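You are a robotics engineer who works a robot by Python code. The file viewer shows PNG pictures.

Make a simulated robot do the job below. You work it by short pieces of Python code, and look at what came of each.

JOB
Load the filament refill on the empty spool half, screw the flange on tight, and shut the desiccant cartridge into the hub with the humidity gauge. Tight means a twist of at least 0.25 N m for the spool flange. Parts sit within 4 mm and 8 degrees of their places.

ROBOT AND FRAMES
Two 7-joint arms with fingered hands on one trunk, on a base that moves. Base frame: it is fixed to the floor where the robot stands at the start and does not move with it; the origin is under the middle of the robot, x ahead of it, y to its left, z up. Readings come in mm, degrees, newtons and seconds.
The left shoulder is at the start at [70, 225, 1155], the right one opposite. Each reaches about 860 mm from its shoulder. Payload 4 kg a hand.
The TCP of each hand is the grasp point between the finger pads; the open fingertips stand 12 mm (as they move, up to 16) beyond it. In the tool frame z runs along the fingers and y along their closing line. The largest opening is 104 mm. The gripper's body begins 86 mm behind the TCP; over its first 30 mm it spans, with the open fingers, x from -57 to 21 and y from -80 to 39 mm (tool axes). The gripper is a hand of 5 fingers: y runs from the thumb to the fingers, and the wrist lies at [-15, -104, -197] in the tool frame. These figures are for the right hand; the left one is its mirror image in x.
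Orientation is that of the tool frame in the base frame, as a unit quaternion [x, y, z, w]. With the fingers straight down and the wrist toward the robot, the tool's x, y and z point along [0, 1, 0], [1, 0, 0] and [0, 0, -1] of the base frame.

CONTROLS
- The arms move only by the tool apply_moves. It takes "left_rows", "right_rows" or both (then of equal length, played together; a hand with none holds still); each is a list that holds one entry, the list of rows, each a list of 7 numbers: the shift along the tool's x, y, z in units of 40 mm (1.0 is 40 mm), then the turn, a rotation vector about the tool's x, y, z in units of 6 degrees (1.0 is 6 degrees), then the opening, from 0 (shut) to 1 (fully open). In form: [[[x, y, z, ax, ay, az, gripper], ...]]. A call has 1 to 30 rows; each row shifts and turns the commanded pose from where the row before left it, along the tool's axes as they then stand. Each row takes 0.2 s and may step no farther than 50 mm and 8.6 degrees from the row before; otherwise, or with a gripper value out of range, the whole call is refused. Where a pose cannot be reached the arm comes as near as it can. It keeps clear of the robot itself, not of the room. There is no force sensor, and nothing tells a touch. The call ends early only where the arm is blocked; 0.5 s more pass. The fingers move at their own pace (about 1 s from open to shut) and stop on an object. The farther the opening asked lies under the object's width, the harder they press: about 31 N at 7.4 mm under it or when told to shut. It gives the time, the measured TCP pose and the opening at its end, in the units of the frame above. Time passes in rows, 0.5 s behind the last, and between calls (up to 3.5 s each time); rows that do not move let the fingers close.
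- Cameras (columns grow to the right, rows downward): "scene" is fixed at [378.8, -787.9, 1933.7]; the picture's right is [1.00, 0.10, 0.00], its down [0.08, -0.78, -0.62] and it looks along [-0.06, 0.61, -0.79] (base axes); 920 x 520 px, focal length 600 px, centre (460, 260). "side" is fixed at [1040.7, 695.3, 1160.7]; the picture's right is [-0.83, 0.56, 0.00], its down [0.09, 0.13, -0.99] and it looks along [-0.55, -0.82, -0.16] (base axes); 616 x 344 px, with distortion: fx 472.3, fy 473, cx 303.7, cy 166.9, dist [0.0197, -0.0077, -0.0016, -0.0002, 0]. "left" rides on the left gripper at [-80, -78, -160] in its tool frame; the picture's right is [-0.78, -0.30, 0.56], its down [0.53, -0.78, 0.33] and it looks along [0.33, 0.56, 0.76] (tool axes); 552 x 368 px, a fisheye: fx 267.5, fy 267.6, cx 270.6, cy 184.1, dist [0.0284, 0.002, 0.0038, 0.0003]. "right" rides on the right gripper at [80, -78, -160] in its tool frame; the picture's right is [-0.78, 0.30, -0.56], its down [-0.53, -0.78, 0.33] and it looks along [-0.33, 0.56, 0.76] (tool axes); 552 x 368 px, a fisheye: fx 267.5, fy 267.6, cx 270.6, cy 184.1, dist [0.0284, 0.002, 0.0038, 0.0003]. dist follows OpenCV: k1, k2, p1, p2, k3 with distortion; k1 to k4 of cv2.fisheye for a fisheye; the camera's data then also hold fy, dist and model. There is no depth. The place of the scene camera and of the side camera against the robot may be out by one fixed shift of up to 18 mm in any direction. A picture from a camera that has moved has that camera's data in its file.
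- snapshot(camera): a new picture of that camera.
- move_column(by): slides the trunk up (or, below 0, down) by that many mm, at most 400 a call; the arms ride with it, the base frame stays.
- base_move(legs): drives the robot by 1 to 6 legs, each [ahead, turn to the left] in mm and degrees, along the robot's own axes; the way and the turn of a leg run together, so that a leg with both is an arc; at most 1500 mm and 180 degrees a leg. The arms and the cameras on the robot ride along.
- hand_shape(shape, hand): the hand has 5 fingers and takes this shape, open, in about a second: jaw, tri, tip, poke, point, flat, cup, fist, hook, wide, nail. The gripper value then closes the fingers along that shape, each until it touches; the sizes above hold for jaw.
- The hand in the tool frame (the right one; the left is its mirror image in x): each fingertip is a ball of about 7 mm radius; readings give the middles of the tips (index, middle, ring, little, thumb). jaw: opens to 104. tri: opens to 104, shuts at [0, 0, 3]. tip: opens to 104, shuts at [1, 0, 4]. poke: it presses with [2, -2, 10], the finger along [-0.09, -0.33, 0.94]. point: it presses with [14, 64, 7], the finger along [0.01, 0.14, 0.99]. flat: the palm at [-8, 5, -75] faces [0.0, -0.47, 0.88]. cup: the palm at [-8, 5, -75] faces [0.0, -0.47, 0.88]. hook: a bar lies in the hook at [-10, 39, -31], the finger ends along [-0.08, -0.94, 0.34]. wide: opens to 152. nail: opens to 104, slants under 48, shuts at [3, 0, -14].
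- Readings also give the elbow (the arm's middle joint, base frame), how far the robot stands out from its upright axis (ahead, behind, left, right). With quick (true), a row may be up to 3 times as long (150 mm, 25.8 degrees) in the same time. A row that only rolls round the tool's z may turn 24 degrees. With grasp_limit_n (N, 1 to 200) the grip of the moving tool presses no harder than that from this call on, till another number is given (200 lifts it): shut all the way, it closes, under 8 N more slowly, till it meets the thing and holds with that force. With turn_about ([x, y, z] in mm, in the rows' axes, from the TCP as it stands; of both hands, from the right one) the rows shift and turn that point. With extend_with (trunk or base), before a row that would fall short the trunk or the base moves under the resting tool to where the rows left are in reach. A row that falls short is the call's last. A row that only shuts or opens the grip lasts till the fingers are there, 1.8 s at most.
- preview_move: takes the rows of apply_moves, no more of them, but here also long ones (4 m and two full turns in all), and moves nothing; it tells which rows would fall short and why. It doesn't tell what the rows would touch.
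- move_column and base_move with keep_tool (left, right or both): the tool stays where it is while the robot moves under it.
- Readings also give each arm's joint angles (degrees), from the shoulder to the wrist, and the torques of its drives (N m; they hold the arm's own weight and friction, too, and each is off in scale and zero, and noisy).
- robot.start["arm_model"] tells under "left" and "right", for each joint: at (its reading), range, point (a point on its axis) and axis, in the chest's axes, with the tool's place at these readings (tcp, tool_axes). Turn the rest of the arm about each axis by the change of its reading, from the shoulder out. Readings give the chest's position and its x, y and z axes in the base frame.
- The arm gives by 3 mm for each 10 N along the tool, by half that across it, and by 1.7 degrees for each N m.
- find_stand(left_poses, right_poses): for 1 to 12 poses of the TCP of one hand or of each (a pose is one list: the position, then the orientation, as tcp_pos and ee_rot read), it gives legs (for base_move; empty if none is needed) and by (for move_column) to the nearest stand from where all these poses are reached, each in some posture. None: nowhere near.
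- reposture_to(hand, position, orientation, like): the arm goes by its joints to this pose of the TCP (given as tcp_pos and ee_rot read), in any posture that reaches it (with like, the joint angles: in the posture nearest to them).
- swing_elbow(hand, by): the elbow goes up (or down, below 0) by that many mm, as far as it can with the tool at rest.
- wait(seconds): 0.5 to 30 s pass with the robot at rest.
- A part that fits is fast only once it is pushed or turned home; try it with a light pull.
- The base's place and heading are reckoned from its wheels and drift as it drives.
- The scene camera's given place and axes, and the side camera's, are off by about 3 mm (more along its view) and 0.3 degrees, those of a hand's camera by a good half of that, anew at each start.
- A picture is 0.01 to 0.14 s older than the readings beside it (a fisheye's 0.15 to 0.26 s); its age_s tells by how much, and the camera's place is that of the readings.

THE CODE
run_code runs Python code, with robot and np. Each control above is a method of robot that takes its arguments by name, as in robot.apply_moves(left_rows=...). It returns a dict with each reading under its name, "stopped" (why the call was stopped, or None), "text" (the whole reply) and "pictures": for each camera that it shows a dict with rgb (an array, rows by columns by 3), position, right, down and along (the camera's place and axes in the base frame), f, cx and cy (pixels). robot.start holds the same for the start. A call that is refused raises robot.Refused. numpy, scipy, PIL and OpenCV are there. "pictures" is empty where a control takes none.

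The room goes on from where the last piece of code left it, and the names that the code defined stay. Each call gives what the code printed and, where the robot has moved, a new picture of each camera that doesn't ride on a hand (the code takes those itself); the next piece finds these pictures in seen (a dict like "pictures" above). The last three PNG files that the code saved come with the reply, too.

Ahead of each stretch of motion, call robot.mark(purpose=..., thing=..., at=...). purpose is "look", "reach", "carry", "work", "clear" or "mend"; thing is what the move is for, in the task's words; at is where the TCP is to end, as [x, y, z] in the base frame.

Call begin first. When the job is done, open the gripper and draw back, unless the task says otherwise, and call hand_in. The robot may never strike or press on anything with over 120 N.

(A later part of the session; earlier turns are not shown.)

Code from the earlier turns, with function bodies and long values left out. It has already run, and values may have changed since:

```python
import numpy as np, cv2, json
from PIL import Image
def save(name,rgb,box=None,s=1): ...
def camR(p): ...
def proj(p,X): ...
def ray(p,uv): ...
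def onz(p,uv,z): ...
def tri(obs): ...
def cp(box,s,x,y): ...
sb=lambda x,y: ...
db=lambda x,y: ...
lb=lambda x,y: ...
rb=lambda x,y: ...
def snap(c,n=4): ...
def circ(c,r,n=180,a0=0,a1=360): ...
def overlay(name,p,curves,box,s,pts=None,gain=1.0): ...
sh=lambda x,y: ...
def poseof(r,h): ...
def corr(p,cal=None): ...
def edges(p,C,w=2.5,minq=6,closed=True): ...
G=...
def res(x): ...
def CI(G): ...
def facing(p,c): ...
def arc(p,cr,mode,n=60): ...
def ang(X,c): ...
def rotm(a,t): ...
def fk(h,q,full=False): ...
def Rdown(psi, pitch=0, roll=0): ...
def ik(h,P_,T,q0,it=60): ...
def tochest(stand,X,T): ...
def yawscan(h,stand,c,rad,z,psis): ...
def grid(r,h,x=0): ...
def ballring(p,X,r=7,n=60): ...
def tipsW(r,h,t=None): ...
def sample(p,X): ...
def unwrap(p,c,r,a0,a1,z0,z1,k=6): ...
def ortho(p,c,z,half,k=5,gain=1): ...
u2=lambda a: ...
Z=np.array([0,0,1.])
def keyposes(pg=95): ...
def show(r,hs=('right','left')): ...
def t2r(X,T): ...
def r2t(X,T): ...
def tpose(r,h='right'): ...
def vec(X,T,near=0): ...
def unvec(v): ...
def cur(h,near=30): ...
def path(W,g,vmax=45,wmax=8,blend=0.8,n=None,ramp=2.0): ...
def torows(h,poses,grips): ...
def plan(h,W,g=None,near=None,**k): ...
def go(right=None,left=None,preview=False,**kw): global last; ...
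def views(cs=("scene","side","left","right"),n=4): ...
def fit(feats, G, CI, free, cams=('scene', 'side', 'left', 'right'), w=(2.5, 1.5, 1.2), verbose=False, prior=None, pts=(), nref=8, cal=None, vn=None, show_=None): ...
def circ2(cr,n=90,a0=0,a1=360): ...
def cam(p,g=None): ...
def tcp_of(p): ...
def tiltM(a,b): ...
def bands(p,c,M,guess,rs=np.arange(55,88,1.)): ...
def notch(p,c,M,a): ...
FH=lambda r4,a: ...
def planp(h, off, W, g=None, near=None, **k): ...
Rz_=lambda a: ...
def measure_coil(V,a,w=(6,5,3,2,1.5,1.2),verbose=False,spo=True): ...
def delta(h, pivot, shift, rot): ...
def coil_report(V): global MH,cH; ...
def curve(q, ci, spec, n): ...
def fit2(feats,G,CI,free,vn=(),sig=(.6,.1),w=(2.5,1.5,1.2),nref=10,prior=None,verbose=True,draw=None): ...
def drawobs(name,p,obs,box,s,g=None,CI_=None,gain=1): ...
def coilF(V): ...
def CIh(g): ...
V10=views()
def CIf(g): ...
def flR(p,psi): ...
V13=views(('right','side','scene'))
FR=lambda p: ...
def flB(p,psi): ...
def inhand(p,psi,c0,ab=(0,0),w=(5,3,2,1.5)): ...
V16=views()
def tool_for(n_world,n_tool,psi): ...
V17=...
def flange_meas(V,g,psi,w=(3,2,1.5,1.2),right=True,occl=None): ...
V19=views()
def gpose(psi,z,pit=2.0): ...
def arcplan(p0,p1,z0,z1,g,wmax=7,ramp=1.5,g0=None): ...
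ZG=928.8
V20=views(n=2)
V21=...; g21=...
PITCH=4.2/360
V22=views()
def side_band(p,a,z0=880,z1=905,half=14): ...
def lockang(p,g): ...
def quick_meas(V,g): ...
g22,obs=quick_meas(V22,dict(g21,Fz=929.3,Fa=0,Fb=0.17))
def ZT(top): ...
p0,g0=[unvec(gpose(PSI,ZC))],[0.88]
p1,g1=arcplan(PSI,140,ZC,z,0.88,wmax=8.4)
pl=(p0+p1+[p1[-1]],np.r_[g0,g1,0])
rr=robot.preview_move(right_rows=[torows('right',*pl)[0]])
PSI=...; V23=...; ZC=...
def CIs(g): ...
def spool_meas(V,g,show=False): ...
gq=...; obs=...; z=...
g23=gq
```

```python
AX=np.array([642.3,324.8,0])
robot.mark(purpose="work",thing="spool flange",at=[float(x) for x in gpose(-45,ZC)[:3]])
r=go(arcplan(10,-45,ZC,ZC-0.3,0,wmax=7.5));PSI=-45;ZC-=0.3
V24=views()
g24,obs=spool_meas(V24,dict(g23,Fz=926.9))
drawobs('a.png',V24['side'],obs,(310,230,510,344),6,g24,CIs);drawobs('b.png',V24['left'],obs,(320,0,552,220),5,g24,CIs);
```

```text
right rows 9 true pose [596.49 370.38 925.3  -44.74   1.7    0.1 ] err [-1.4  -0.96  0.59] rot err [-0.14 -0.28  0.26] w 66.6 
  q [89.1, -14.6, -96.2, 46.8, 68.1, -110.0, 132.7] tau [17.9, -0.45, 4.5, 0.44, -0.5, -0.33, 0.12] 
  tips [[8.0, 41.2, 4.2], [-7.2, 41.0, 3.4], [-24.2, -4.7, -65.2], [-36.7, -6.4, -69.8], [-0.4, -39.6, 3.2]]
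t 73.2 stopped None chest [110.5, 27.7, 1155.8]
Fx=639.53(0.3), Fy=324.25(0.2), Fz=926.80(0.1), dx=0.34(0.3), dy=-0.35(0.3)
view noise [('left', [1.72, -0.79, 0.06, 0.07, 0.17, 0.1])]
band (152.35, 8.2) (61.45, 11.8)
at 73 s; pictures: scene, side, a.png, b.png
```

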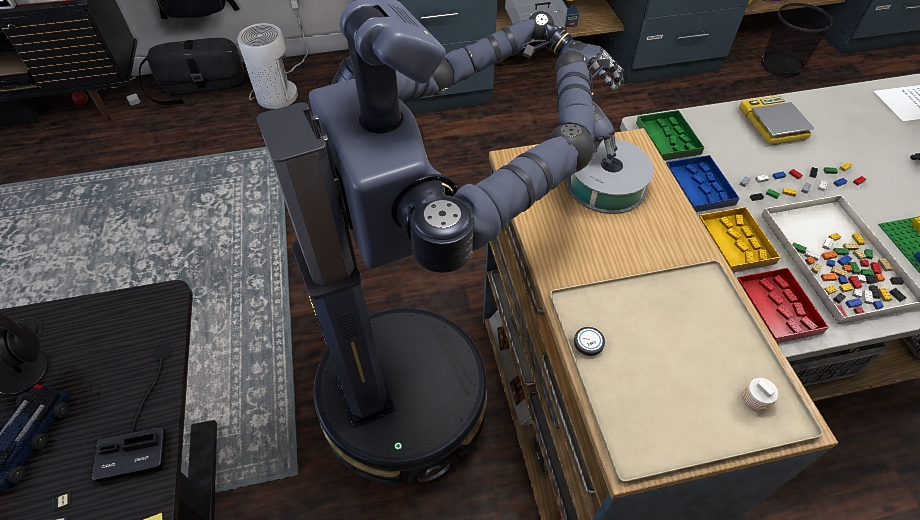

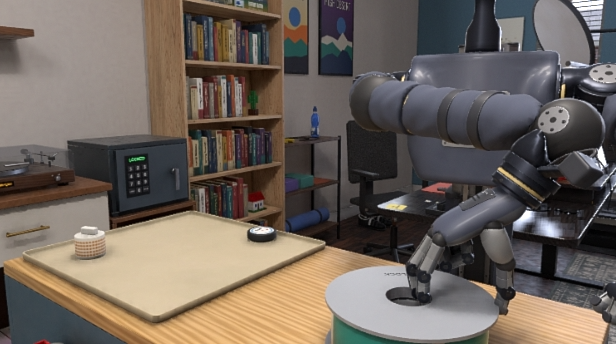

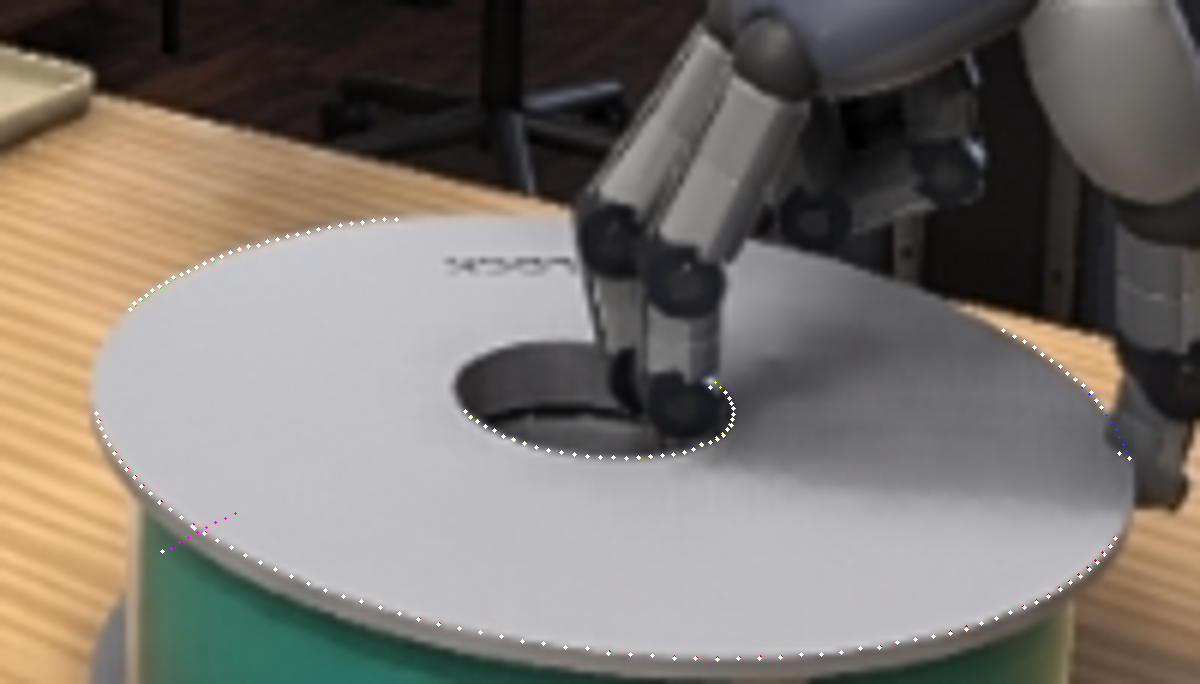

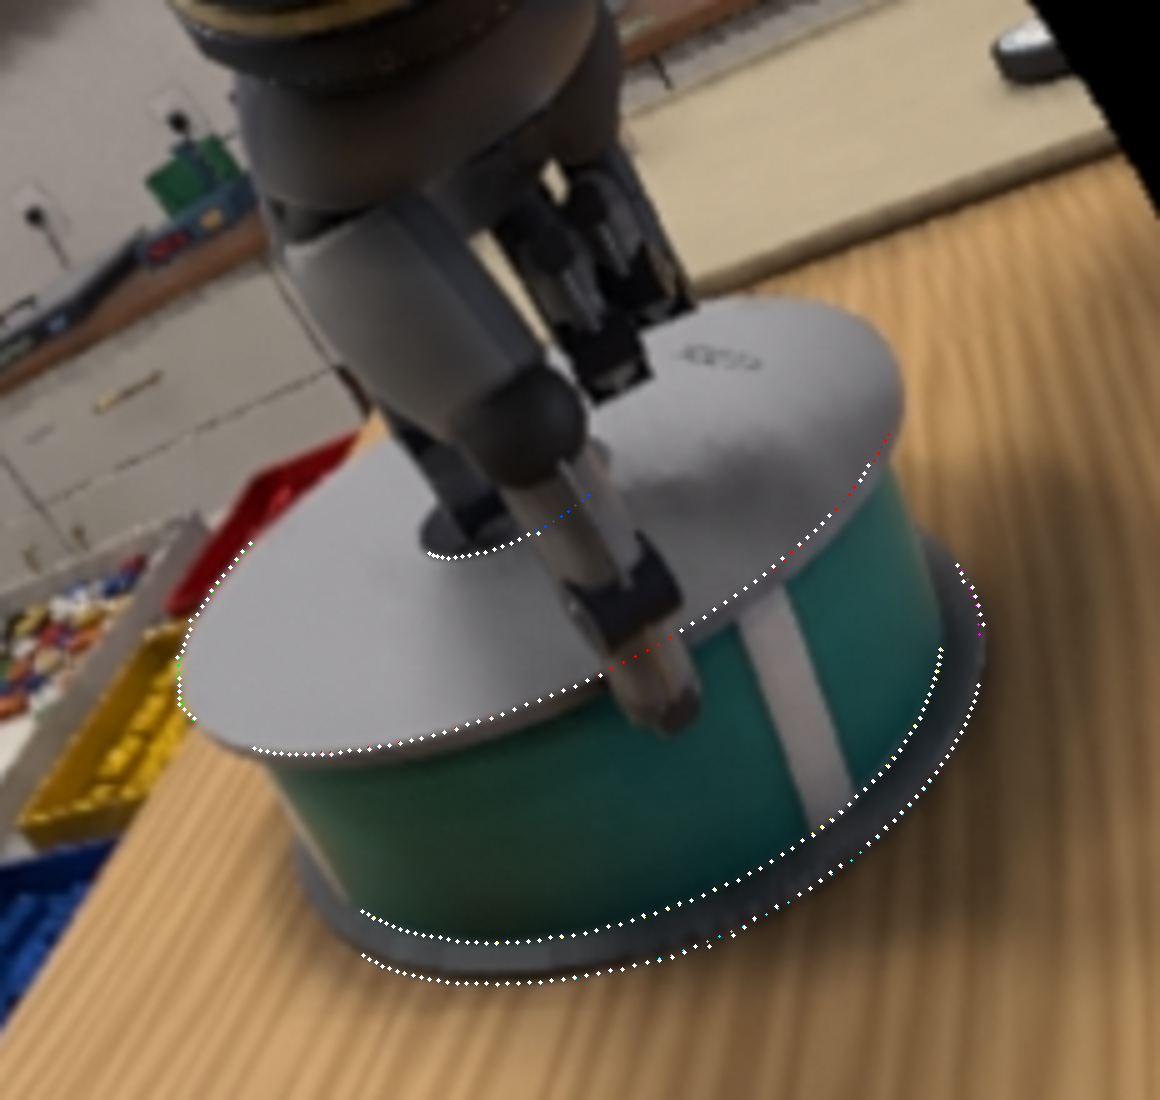

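```python
def orbit(c,da,dz,g=0,wmax=7,ramp=1.5):
    v0=cur('right',50);L_=abs(da)/wmax;n=int(np.ceil(L_+min(ramp,L_)))
    tt=np.linspace(0,1,2001);f=min(ramp/n,.5);v=np.minimum(1,np.minimum(tt,1-tt)/f);s=np.r_[0,np.cumsum((v[1:]+v[:-1])/2)];s/=s[-1]
    X,T=unvec(v0);c=np.array([c[0],c[1],0.])
    return [(Rz_(da*s_)@(X-c)+c+Z*dz*s_,Rz_(da*s_)@T) for s_ in np.interp(np.arange(1,n+1)/n,tt,s)],np.full(n,g)
vprev=cur('right',-45)
AX=np.array([640.0,324.3,0]);GOFF=np.array([-1.8,63.8]);z=926.8-1.3
robot.mark(purpose="work",thing="spool flange",at=[float(x) for x in gpose(140,z)[:3]])
p1,g1=arcplan(PSI,140,ZC,z,0.88,wmax=8.4);g1[-2:]=0.84
pl=([unvec(vprev)]+p1+[p1[-1]],np.r_[0.88,g1,0])
r=go(pl,grasp_limit_n=26)
V25=views(n=3);g25,obs=spool_meas(V25,g24)
pl=orbit((g25['Fx'],g25['Fy']),-80,-1.2,wmax=8)
robot.mark(purpose="work",thing="spool flange",at=[float(x) for x in pl[0][-1][0]])
r=go(pl)
V26=views();g26,obs=spool_meas(V26,dict(g25,Fz=g25['Fz']-1))
drawobs('a.png',V26['side'],obs,(310,230,510,344),6,g26,CIs);drawobs('b.png',V26['left'],obs,(320,0,552,220),5,g26,CIs);
```

```text
right rows 26 true pose [685.22 283.39 925.7  140.44   2.     0.07] err [-2.51  1.45  0.2 ] rot err [-0.05  0.04  0.44] w 75.7 
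  q [85.1, 15.3, -84.3, 44.8, 118.3, -84.7, -82.7] tau [18.98, 1.87, 4.82, 0.4, 0.27, -0.08, 0.05] 
  tips [[7.9, 41.2, 3.8], [-8.3, 38.5, 4.1], [-25.5, -6.9, -60.9], [-36.2, -7.6, -66.3], [-0.5, -42.3, 4.2]]
t 81.1 stopped None chest [109.2, 29.0, 1155.0]
Fx=640.18(0.3), Fy=324.99(0.2), Fz=927.27(0.2), dx=1.08(0.3), dy=-0.45(0.3)
view noise [('left', [0.19, -0.35, -0.47, -0.11, 0.15, 0.13])]
band (152.75, 8.4) (61.5, 11.8)
right rows 12 true pose [606.89 271.66 923.4   60.04   1.61  -0.18] err [ 0.86  0.98 -0.9 ] rot err [ 0.25 -0.35  0.04] w 74.7 
  q [98.2, 32.4, -105.6, 105.3, 65.1, -53.2, 53.8] tau [14.23, -0.9, 6.34, 0.33, 0.0, 0.19, 0.14] 
  tips [[6.6, 40.5, 3.9], [-10.0, 37.8, 4.3], [-24.1, -4.9, -66.1], [-37.6, -5.8, -70.7], [-1.5, -42.3, 4.1]]
t 84.0 stopped None chest [109.5, 28.6, 1155.1]
Fx=639.86(0.3), Fy=323.00(0.2), Fz=926.37(0.2), dx=1.13(0.3), dy=-0.28(0.3)
view noise [('left', [0.91, -0.29, -0.37, -0.11, 0.2, 0.19])]
band (152.05, 8.2) (62.55, 8.6)
at 84 s; pictures: scene, side, a.png, b.png
```

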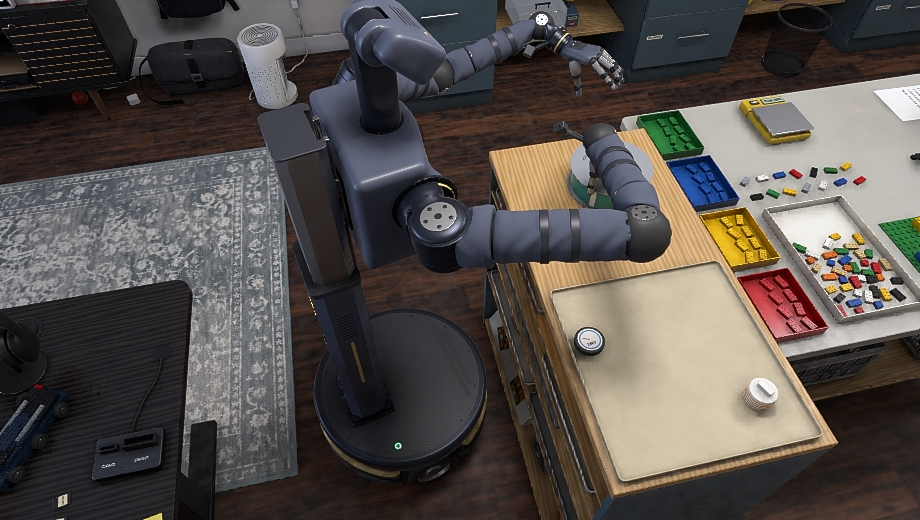

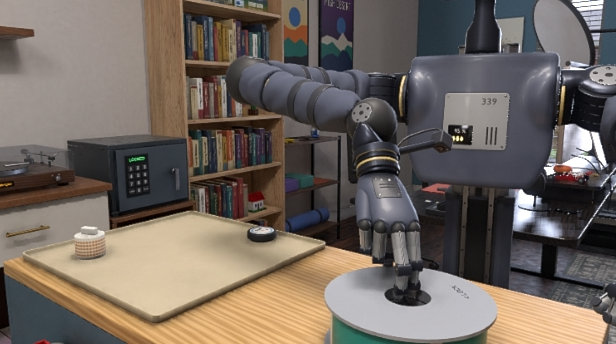

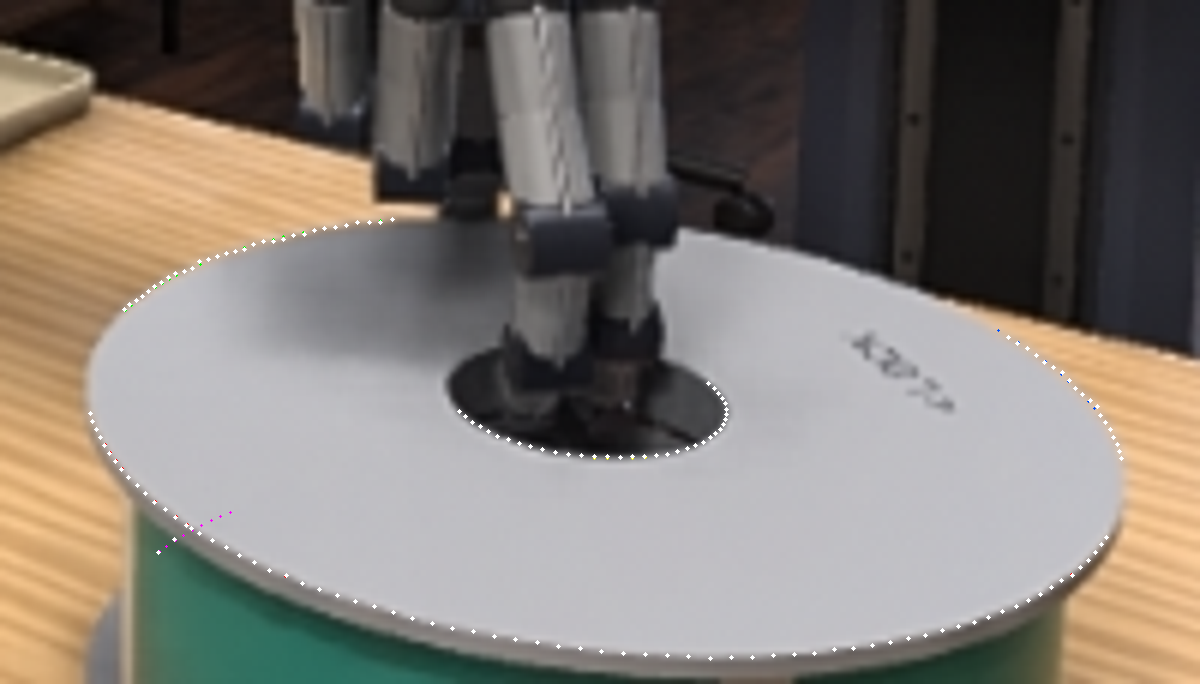

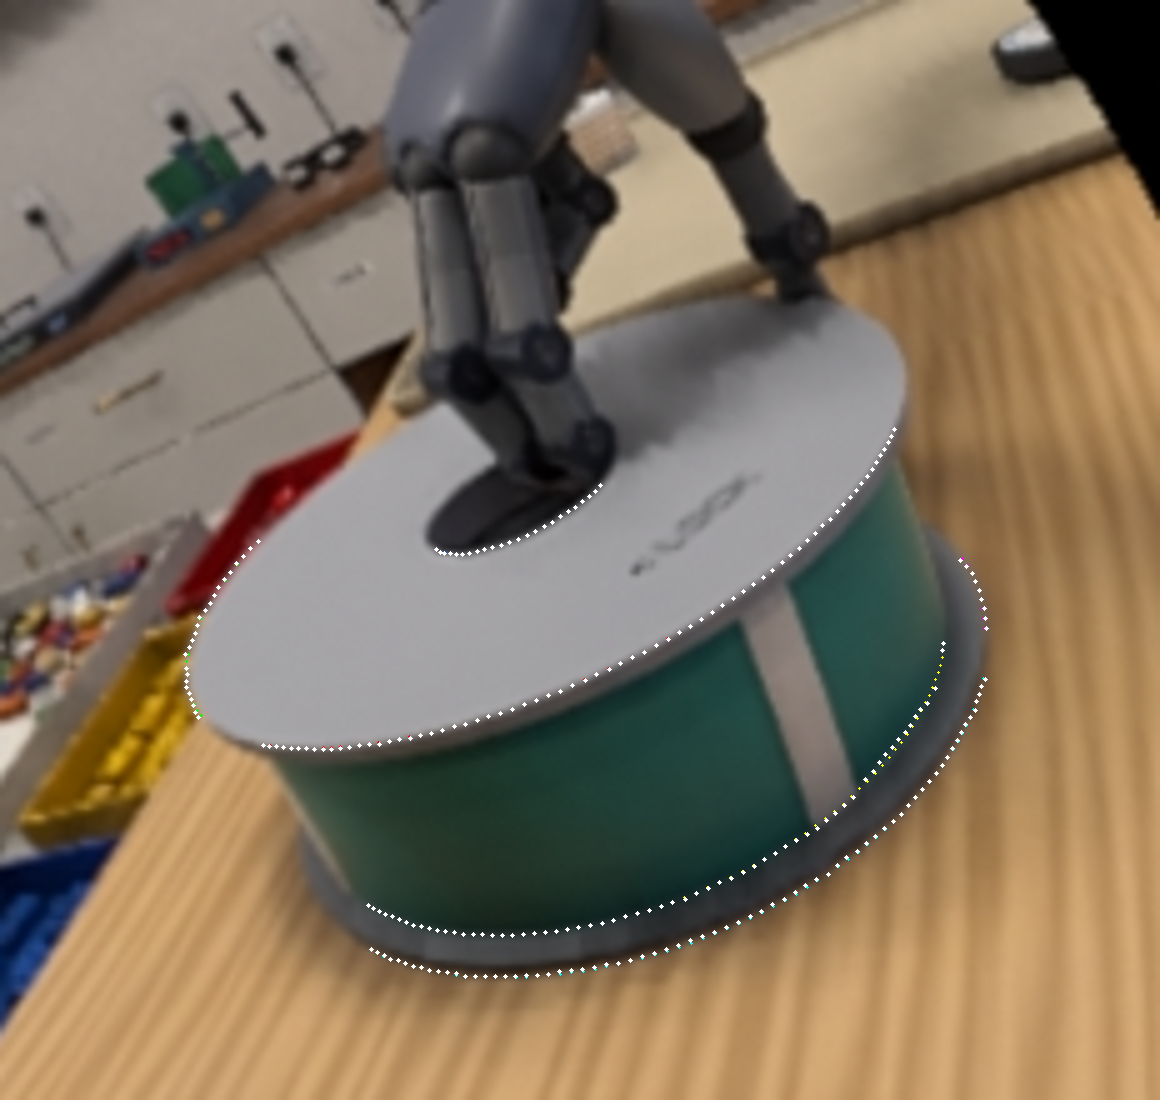

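```python
def wrench(r,h='right'):
    q=r[h+'_joint angles'];p,T,pts,axs=fk(h,q,True);tau=np.array(r[h+'_joint torques'])
    M=np.linalg.solve(axs[4:],tau[4:]);return Rz_(30.1)@M,np.abs(np.linalg.inv(axs[4:])[2]).round(1)
for nm,V in(('10',V10),('13',V13),('16',V16),('17',V17),('19',V19),('20',V20),('21',V21),('22',V22),('23',V23),('24',V24),('25',V25),('26',V26)): print(nm,*wrench(V['right']['r']))
pl=orbit((g26['Fx'],g26['Fy']),-30,-0.4,wmax=7)
robot.mark(purpose="work",thing="spool flange",at=[float(x) for x in pl[0][-1][0]])
r=go(pl);print(wrench(r))
V27=views();g27,obs=spool_meas(V27,dict(g26,Fz=g26['Fz']-.4))
drawobs('b.png',V27['left'],obs,(320,0,552,220),5,g27,CIs);
```

```text
10 [ 0.55  0.16 -0.06] [0.2 0.6 0.9]
13 [ 0.56  0.07 -0.06] [0.2 0.5 0.9]
16 [0.95 0.19 0.11] [0.  0.6 0.8]
17 [ 0.45  0.79 -0.03] [0.1 0.7 0.8]
19 [0.41 0.64 0.02] [0.1 0.7 0.8]
20 [ 0.68  0.81 -0.12] [0.1 0.6 0.8]
21 [ 1.18 -0.67 -0.68] [1.2 0.  1.9]
22 [-1.09 -0.33 -0.68] [0.4 0.4 0.9]
23 [ 0.35 -0.2   0.17] [0.2 0.6 0.8]
24 [-0.31 -0.51 -0.05] [0.4 0.4 1. ]
25 [0.07 0.27 0.02] [0.1 0.6 0.8]
26 [ 0.25  0.04 -0.06] [0.4 0.5 1.1]
right rows 6 true pose [584.95 295.51 923.9   29.77   1.24   0.08] err [ 0.55  0.89 -0.  ] rot err [ 0.46 -0.62 -0.23] w 73.6 
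  q [97.8, 20.5, -104.2, 104.4, 57.5, -75.4, 91.8] tau [14.09, -0.71, 6.61, 0.8, -0.15, 0.18, 0.1] 
  tips [[8.0, 39.2, 3.6], [-10.0, 37.8, 4.3], [-24.1, -4.9, -66.1], [-37.6, -5.8, -70.7], [0.3, -42.9, 4.4]]
t 85.7 stopped None chest [109.5, 28.6, 1151.6]
(array([ 0.27, -0.05,  0.03]), array([0. , 0.6, 0.8]))
Fx=638.94(0.3), Fy=322.54(0.2), Fz=925.96(0.2), dx=1.03(0.3), dy=-0.14(0.3)
view noise [('left', [0.88, -0.2, -0.63, -0.1, 0.2, 0.21])]
band (151.8, 8.3) (62.5, 8.3)
at 86 s; pictures: scene, side, b.png
```

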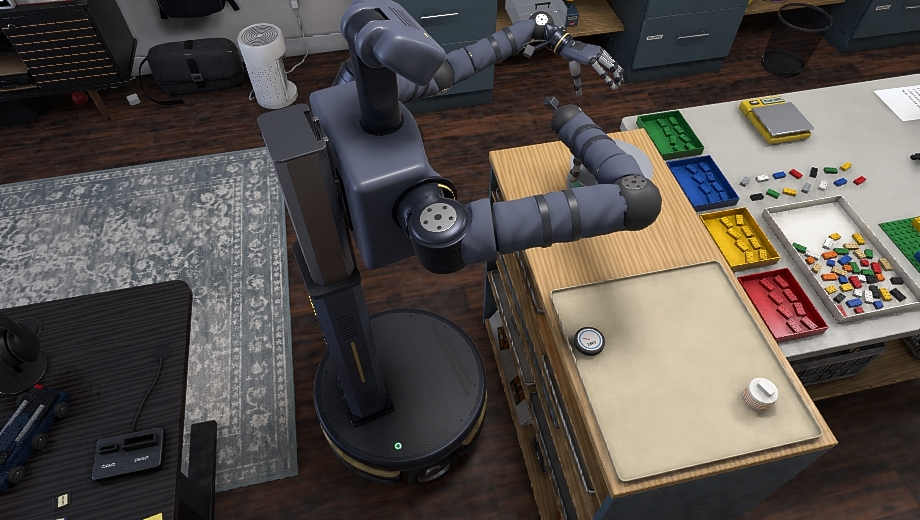

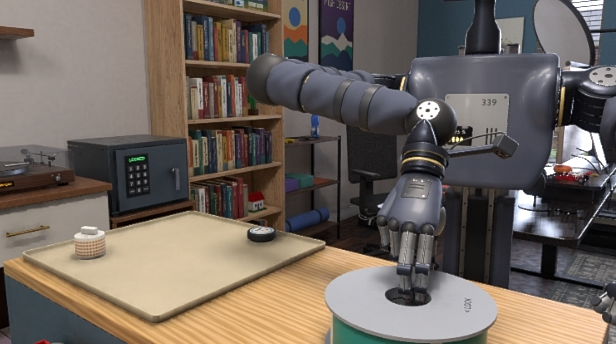

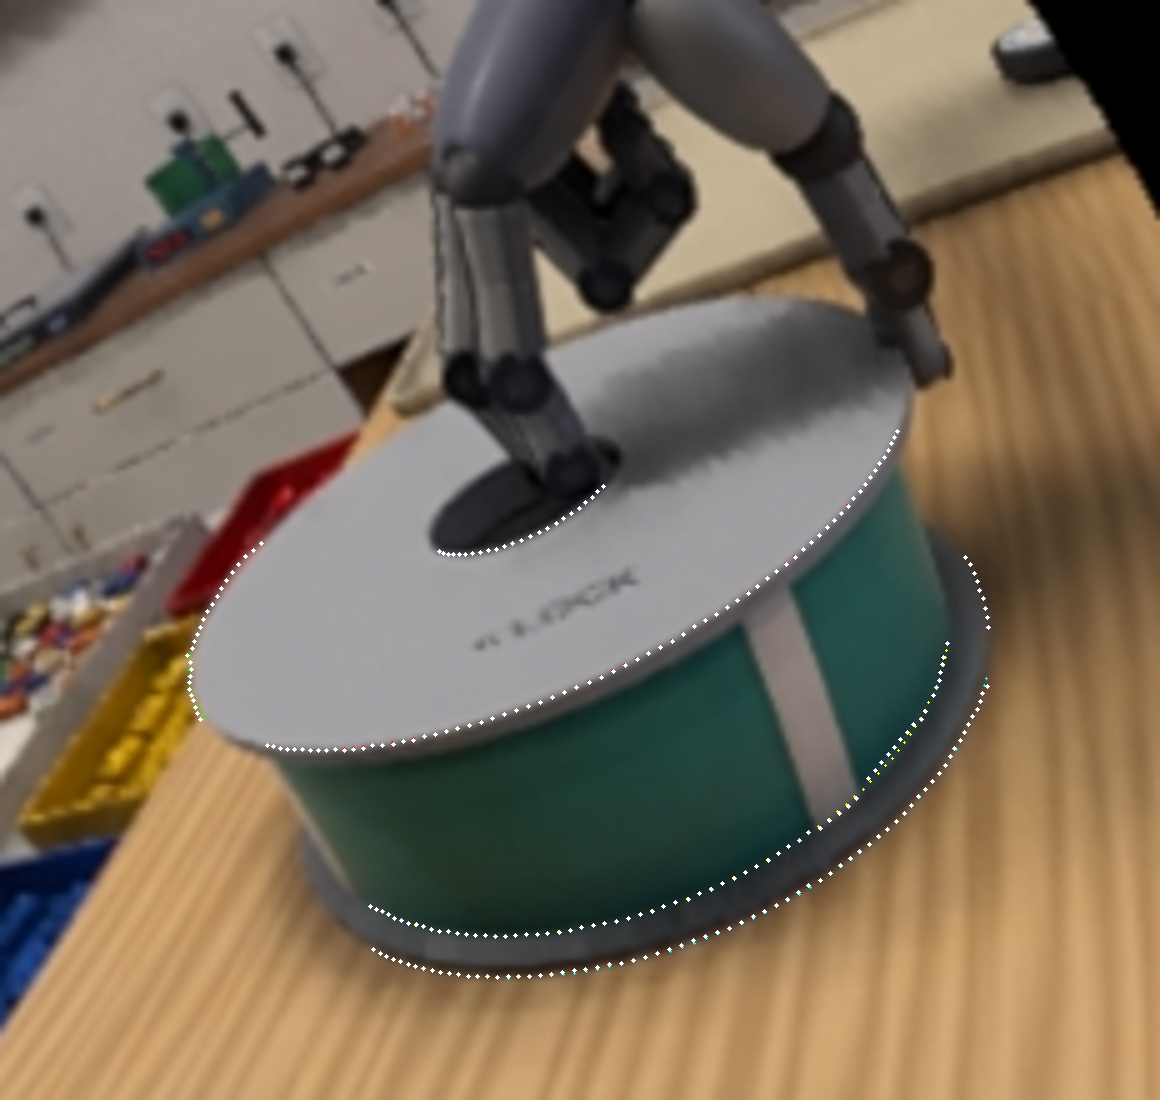

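```python
def step(da,gprev,dz=None,wmax=7):
    pl=orbit((gprev['Fx'],gprev['Fy']),da,da*4.2/360 if dz is None else dz,wmax=wmax)
    robot.mark(purpose="work",thing="spool flange",at=[float(x) for x in pl[0][-1][0]])
    r=go(pl);print('wrist moment',wrench(r))
    V=views();g,obs=spool_meas(V,dict(gprev,Fz=gprev['Fz']-.3))
    return V,g,obs
def ring_strip(p,g,z=None):
    # flange top (upper part) and coil side (lower part), unrolled, as the camera sees them
    q=cam(p);A=np.radians(np.arange(60,220,1/6))
    Aa,Rr=np.meshgrid(A,np.arange(60,100,1/4));top=sample(q,np.stack([g['Fx']+Rr*np.cos(Aa),g['Fy']+Rr*np.sin(Aa),np.full(Aa.shape,g['Fz'])],-1))
    Aa,Zz=np.meshgrid(A,np.arange(905,885,-1/4));sd=sample(q,np.stack([g['Fx']+g['dx']+91.5*np.cos(Aa),g['Fy']+g['dy']+91.5*np.sin(Aa),Zz],-1))
    im=np.clip(np.vstack([top,sd]),0,255).astype(np.uint8).copy()
    for a in range(60,220,10): cv2.line(im,((a-60)*6,150),((a-60)*6,170),(255,255,0));cv2.putText(im,str(a),((a-60)*6+2,165),0,.35,(255,255,0))
    return im
V28,g28,obs=step(-35,g27)
Image.fromarray(np.vstack([ring_strip(V['left'],g) for V,g in((V26,g26),(V27,g27),(V28,g28))])).save('a.png')
drawobs('b.png',V28['left'],obs,(320,0,552,220),5,g28,CIs);
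```

```text
right rows 7 true pose [578.06 331.89 922.3   -4.94   1.3   -0.05] err [-0.2   0.93 -1.19] rot err [-0.1  -0.7   0.06] w 73.9 
  q [95.1, 4.2, -101.6, 86.6, 64.1, -96.0, 117.7] tau [15.3, -1.52, 7.12, -0.34, -0.37, 0.27, 0.08] 
  tips [[8.0, 39.2, 3.6], [-10.0, 37.8, 4.3], [-24.1, -4.9, -66.1], [-37.6, -5.8, -70.7], [-0.9, -42.0, 4.4]]
t 87.5 stopped None chest [109.6, 29.2, 1152.8]
wrist moment (array([ 0.36, -0.23,  0.17]), array([0.3, 0.5, 0.8]))
Fx=637.54(0.3), Fy=322.55(0.2), Fz=925.38(0.1), dx=0.42(0.3), dy=-0.19(0.3)
view noise [('left', [0.61, -0.46, -1.06, -0.02, 0.25, 0.01])]
band (151.2, 8.3) (61.9, 8.7)
at 87 s; pictures: scene, side, a.png, b.png
```

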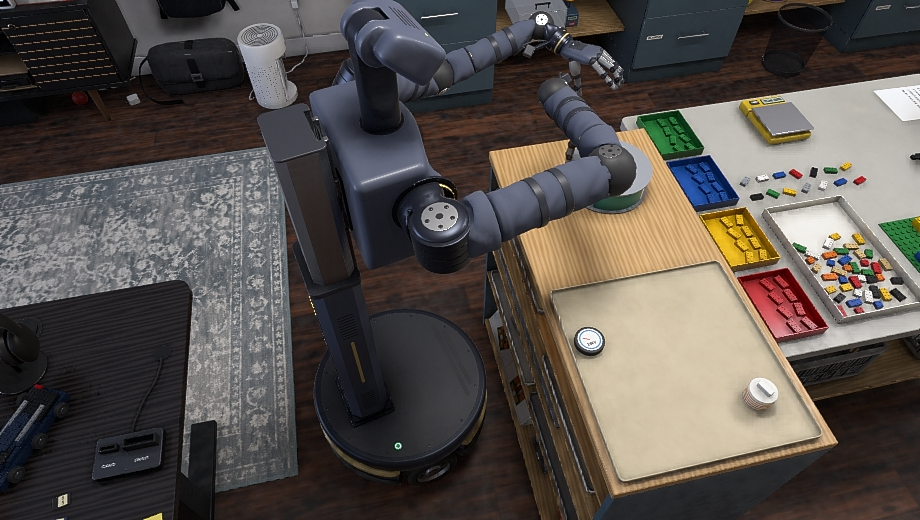

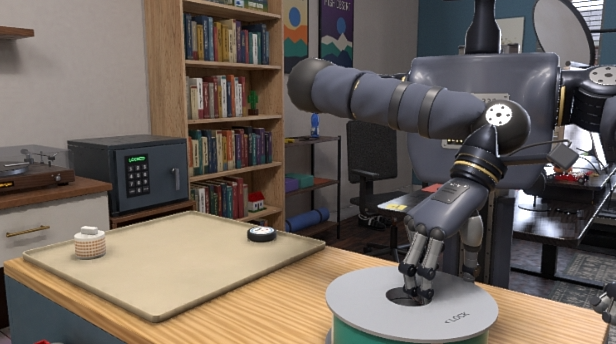

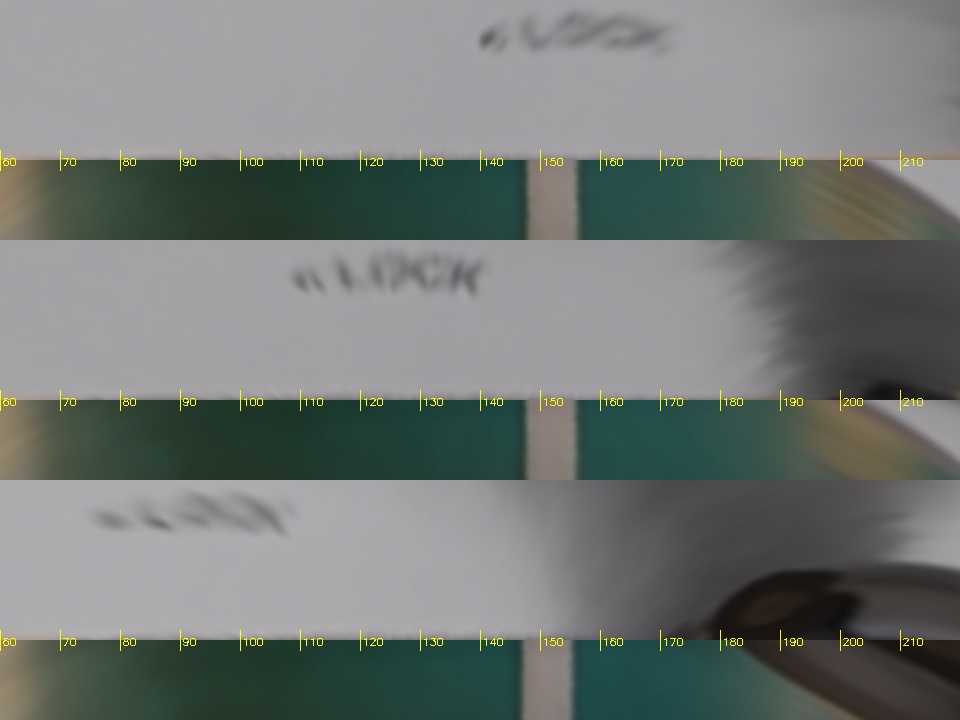

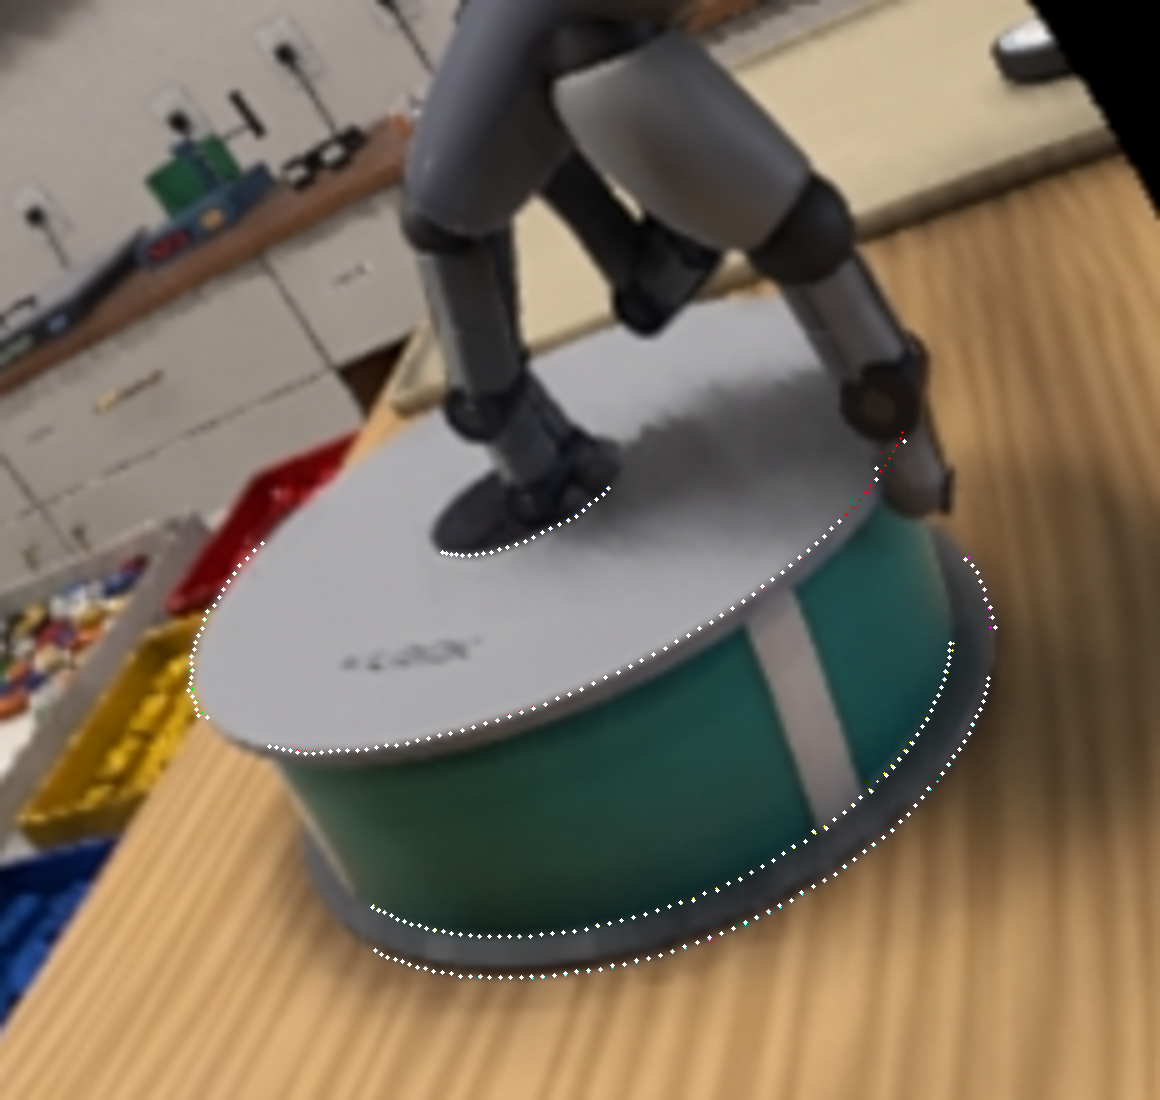

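```python
V29,g29,obs=step(-35,dict(g28,Fx=g28['Fx']+1,Fy=g28['Fy']-1.5),wmax=6)
def ring_strip(p,g,a0=20,a1=200):
    q=cam(p);A=np.radians(np.arange(a0,a1,1/6))
    Aa,Rr=np.meshgrid(A,np.arange(56,84,1/4));top=sample(q,np.stack([g['Fx']+Rr*np.cos(Aa),g['Fy']+Rr*np.sin(Aa),np.full(Aa.shape,g['Fz'])],-1))
    Aa,Zz=np.meshgrid(A,np.arange(912,897,-1/4));sd=sample(q,np.stack([g['Fx']+g['dx']+91.5*np.cos(Aa),g['Fy']+g['dy']+91.5*np.sin(Aa),Zz],-1))
    im=np.clip(np.vstack([top,sd]),0,255).astype(np.uint8).copy()
    for a in range(a0,a1,10): cv2.line(im,((a-a0)*6,102),((a-a0)*6,122),(255,255,0));cv2.putText(im,str(a),((a-a0)*6+2,117),0,.35,(255,255,0))
    return im
Image.fromarray(np.vstack([ring_strip(V[c],g) for c in('left','side') for V,g in((V28,g28),(V29,g29))])).save('a.png')
drawobs('b.png',V29['left'],obs,(320,0,552,220),5,g29,CIs);
```

```text
right rows 8 true pose [593.11 363.12 922.4  -39.72   1.59   0.12] err [-1.72 -0.64 -0.68] rot err [-0.16 -0.39  0.28] w 73.5 
  q [89.9, -11.2, -96.6, 54.5, 67.9, -109.5, 132.0] tau [16.38, -1.61, 4.82, 0.1, -0.37, 0.19, 0.08] 
  tips [[8.6, 39.9, 4.2], [-10.0, 37.8, 4.3], [-24.1, -4.9, -66.1], [-37.6, -5.8, -70.7], [-0.1, -42.8, 3.8]]
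t 89.4 stopped None chest [109.6, 29.2, 1152.4]
wrist moment (array([ 0.19, -0.34,  0.16]), array([0.4, 0.4, 1. ]))
Fx=637.51(0.3), Fy=322.28(0.2), Fz=924.83(0.1), dx=0.37(0.3), dy=-0.21(0.3)
view noise [('left', [1.15, -0.47, -1.13, 0.1, 0.21, 0.04])]
band (151.05, 8.2) (58.55, 15.6)
at 89 s; pictures: scene, side, a.png, b.png
```

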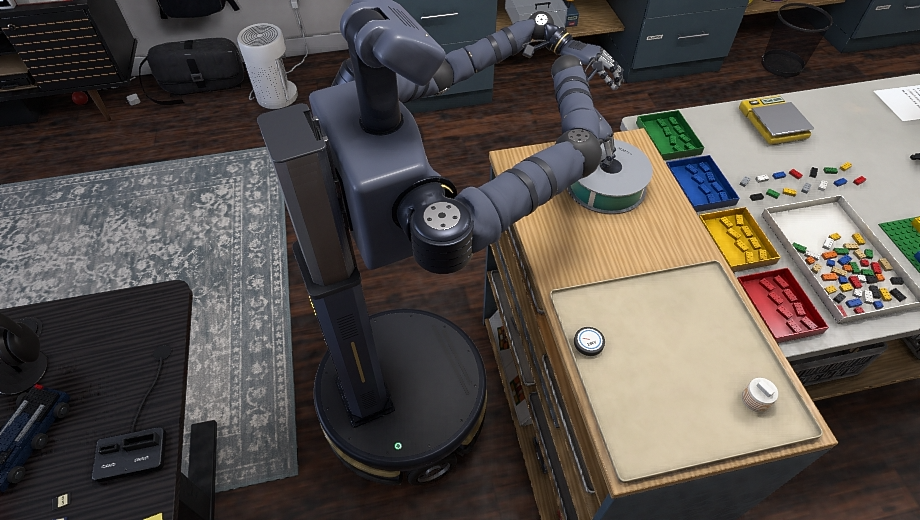

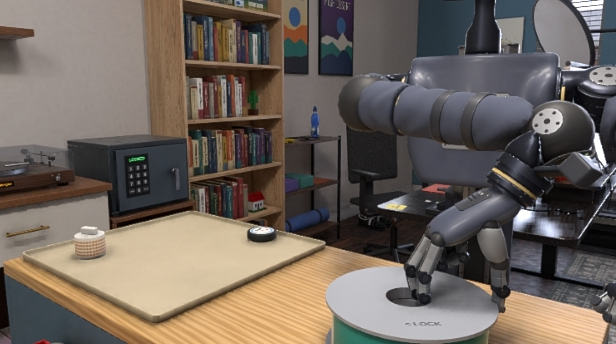

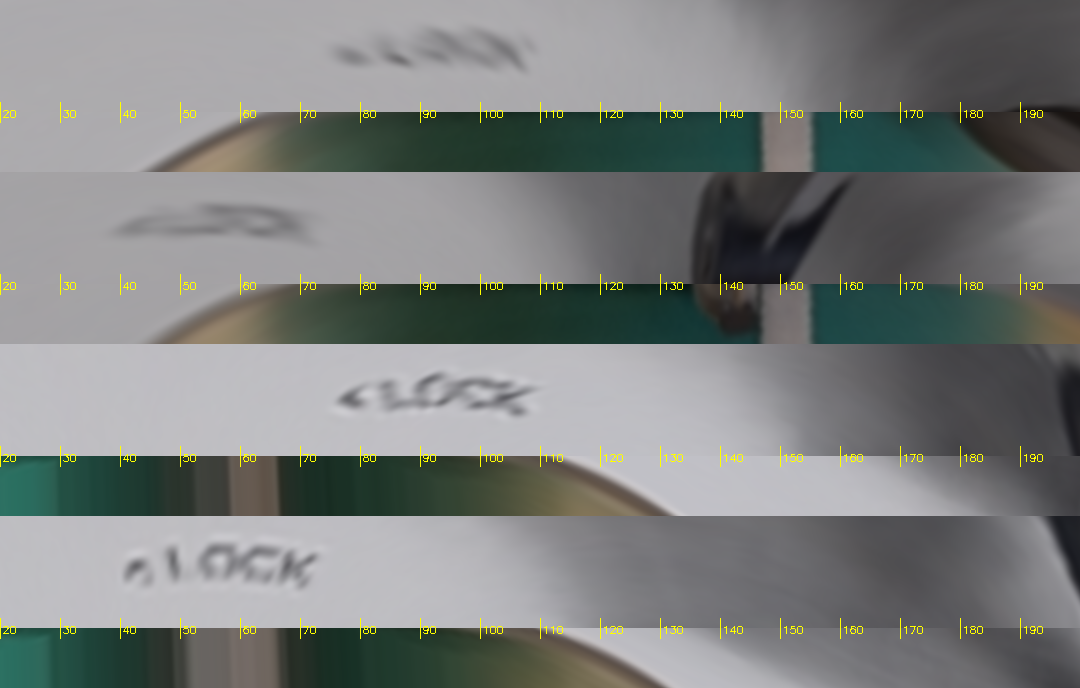

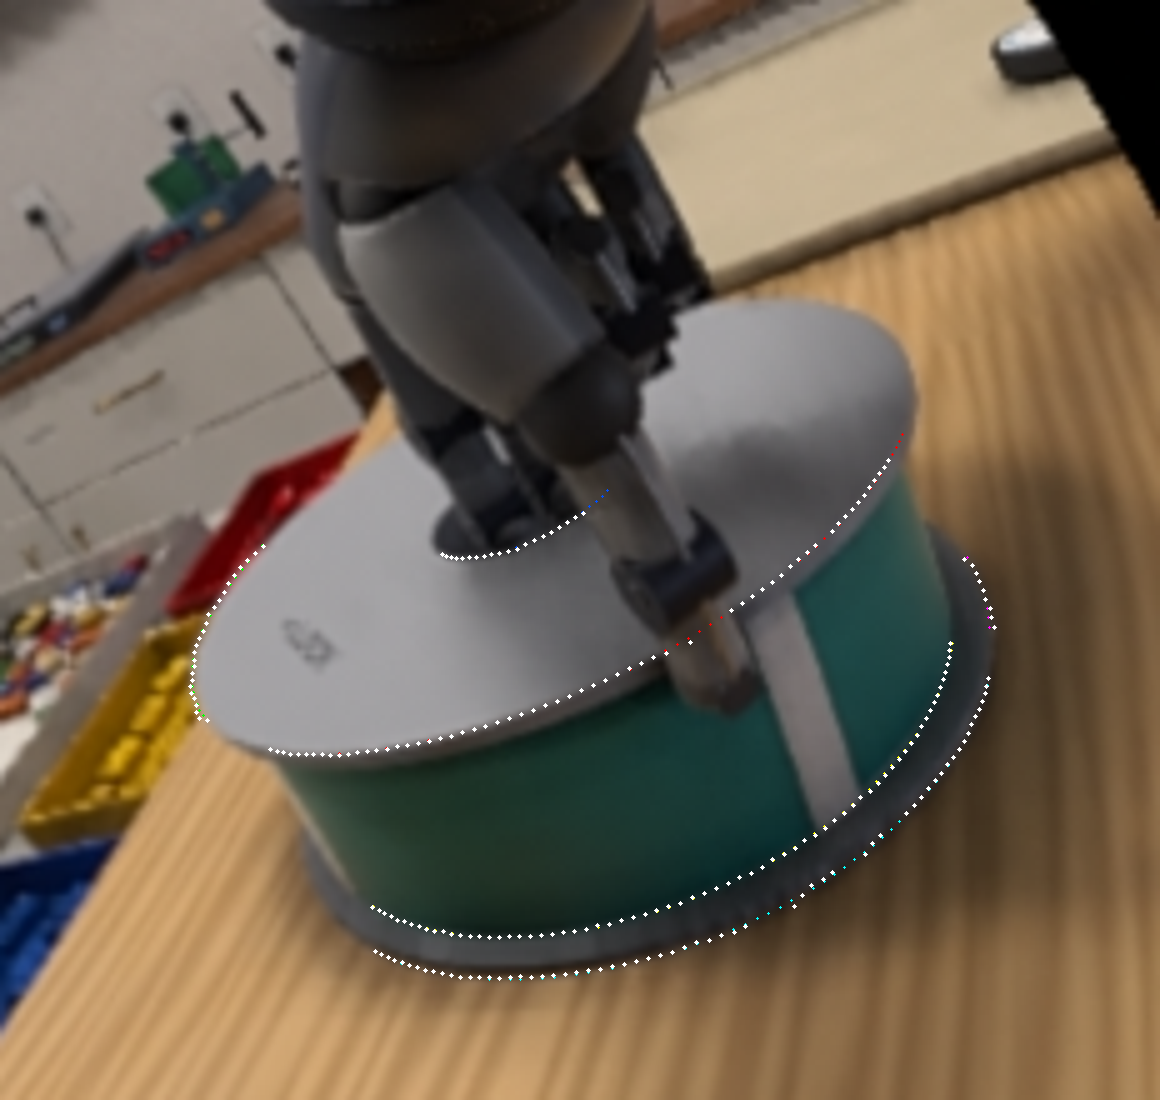

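```python
vprev=cur('right',-45);PSI=vprev[3]
AX0=vprev[:3]*[1,1,0]+GOFF[1]*u2(PSI)+GOFF[0]*u2(PSI+90);print(AX0)
AX=np.array([638.3,322.0,0]);GOFF=np.array([-1.5,63.3]);z=924.4
p1,g1=arcplan(PSI,110,vprev[2],z,0.88,wmax=8.4);g1[-2:]=0.84
# blend from where the hand stands into the arc
d0=vprev[:3]-gpose(PSI,vprev[2])[:3]
p1=[(X+d0*max(0,1-(i+1)/6),T) for i,(X,T) in enumerate(p1)]
pl=([unvec(vprev)]+p1+[p1[-1]],np.r_[0.88,g1,0])
robot.mark(purpose="work",thing="spool flange",at=[float(x) for x in gpose(110,z)[:3]])
r=go(pl,grasp_limit_n=200);print(wrench(r))
V30=views(n=3);g30,obs=spool_meas(V30,g29)
V31,g31,obs=step(-28,dict(g30,Fx=g30['Fx']+.8,Fy=g30['Fy']-.8),dz=-2.3,wmax=5)
Image.fromarray(np.vstack([ring_strip(V[c],g,-30,170) for c in('left','side') for V,g in((V30,g30),(V31,g31))])).save('a.png')
drawobs('b.png',V31['left'],obs,(320,0,552,220),5,g31,CIs);
```

```text
[642.55 321.36   0.  ]
right rows 22 true pose [657.29 263.   924.   110.23   1.98   0.01] err [-1.26  0.98 -0.4 ] rot err [0.01 0.02 0.23] w 67.5 
  q [88.6, 32.3, -92.3, 78.6, 111.3, -58.5, -40.6] tau [16.37, 0.62, 7.3, 0.49, 0.46, 0.48, 0.09] 
  tips [[8.4, 41.7, 3.7], [-8.4, 40.2, 4.2], [-25.6, -7.3, -58.2], [-36.5, -7.9, -63.7], [-0.1, -39.7, 3.0]]
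t 96.1 stopped None chest [111.5, 28.6, 1153.0]
(array([ 0.6 ,  0.33, -0.04]), array([0.5, 0.4, 1.1]))
Fx=637.34(0.3), Fy=322.42(0.2), Fz=924.79(0.1), dx=0.60(0.3), dy=-0.07(0.3)
view noise [('left', [1.22, -0.92, -0.87, 0.07, 0.23, 0.06])]
band (151.25, 8.2) (58.45, 15.6)
right rows 8 true pose [625.95 259.75 922.2   82.6    1.12  -0.41] err [-2.21  0.31  0.1 ] rot err [ 0.82 -0.52  0.6 ] w 47.6 
  q [94.7, 36.9, -102.3, 98.4, 84.9, -44.7, 11.9] tau [16.8, 1.36, 7.71, -1.81, -0.4, 0.43, 0.29] 
  tips [[8.5, 34.2, 4.1], [-7.0, 34.8, 4.1], [-25.0, -4.0, -64.6], [-35.9, -5.3, -69.9], [-4.3, -37.0, 2.8]]
t 98.1 stopped None chest [109.3, 28.0, 1154.9]
wrist moment (array([ 0.54, -0.51, -0.67]), array([0.8, 0.1, 1.4]))
Fx=629.22(0.3), Fy=322.03(0.2), Fz=924.83(0.1), dx=1.00(0.3), dy=-0.15(0.3)
view noise [('left', [0.93, -1.13, -1.38, 0.07, 0.23, 0.13])]
band (143.75, 7.6) (53.95, 8.0)
at 98 s; pictures: scene, side, a.png, b.png
```

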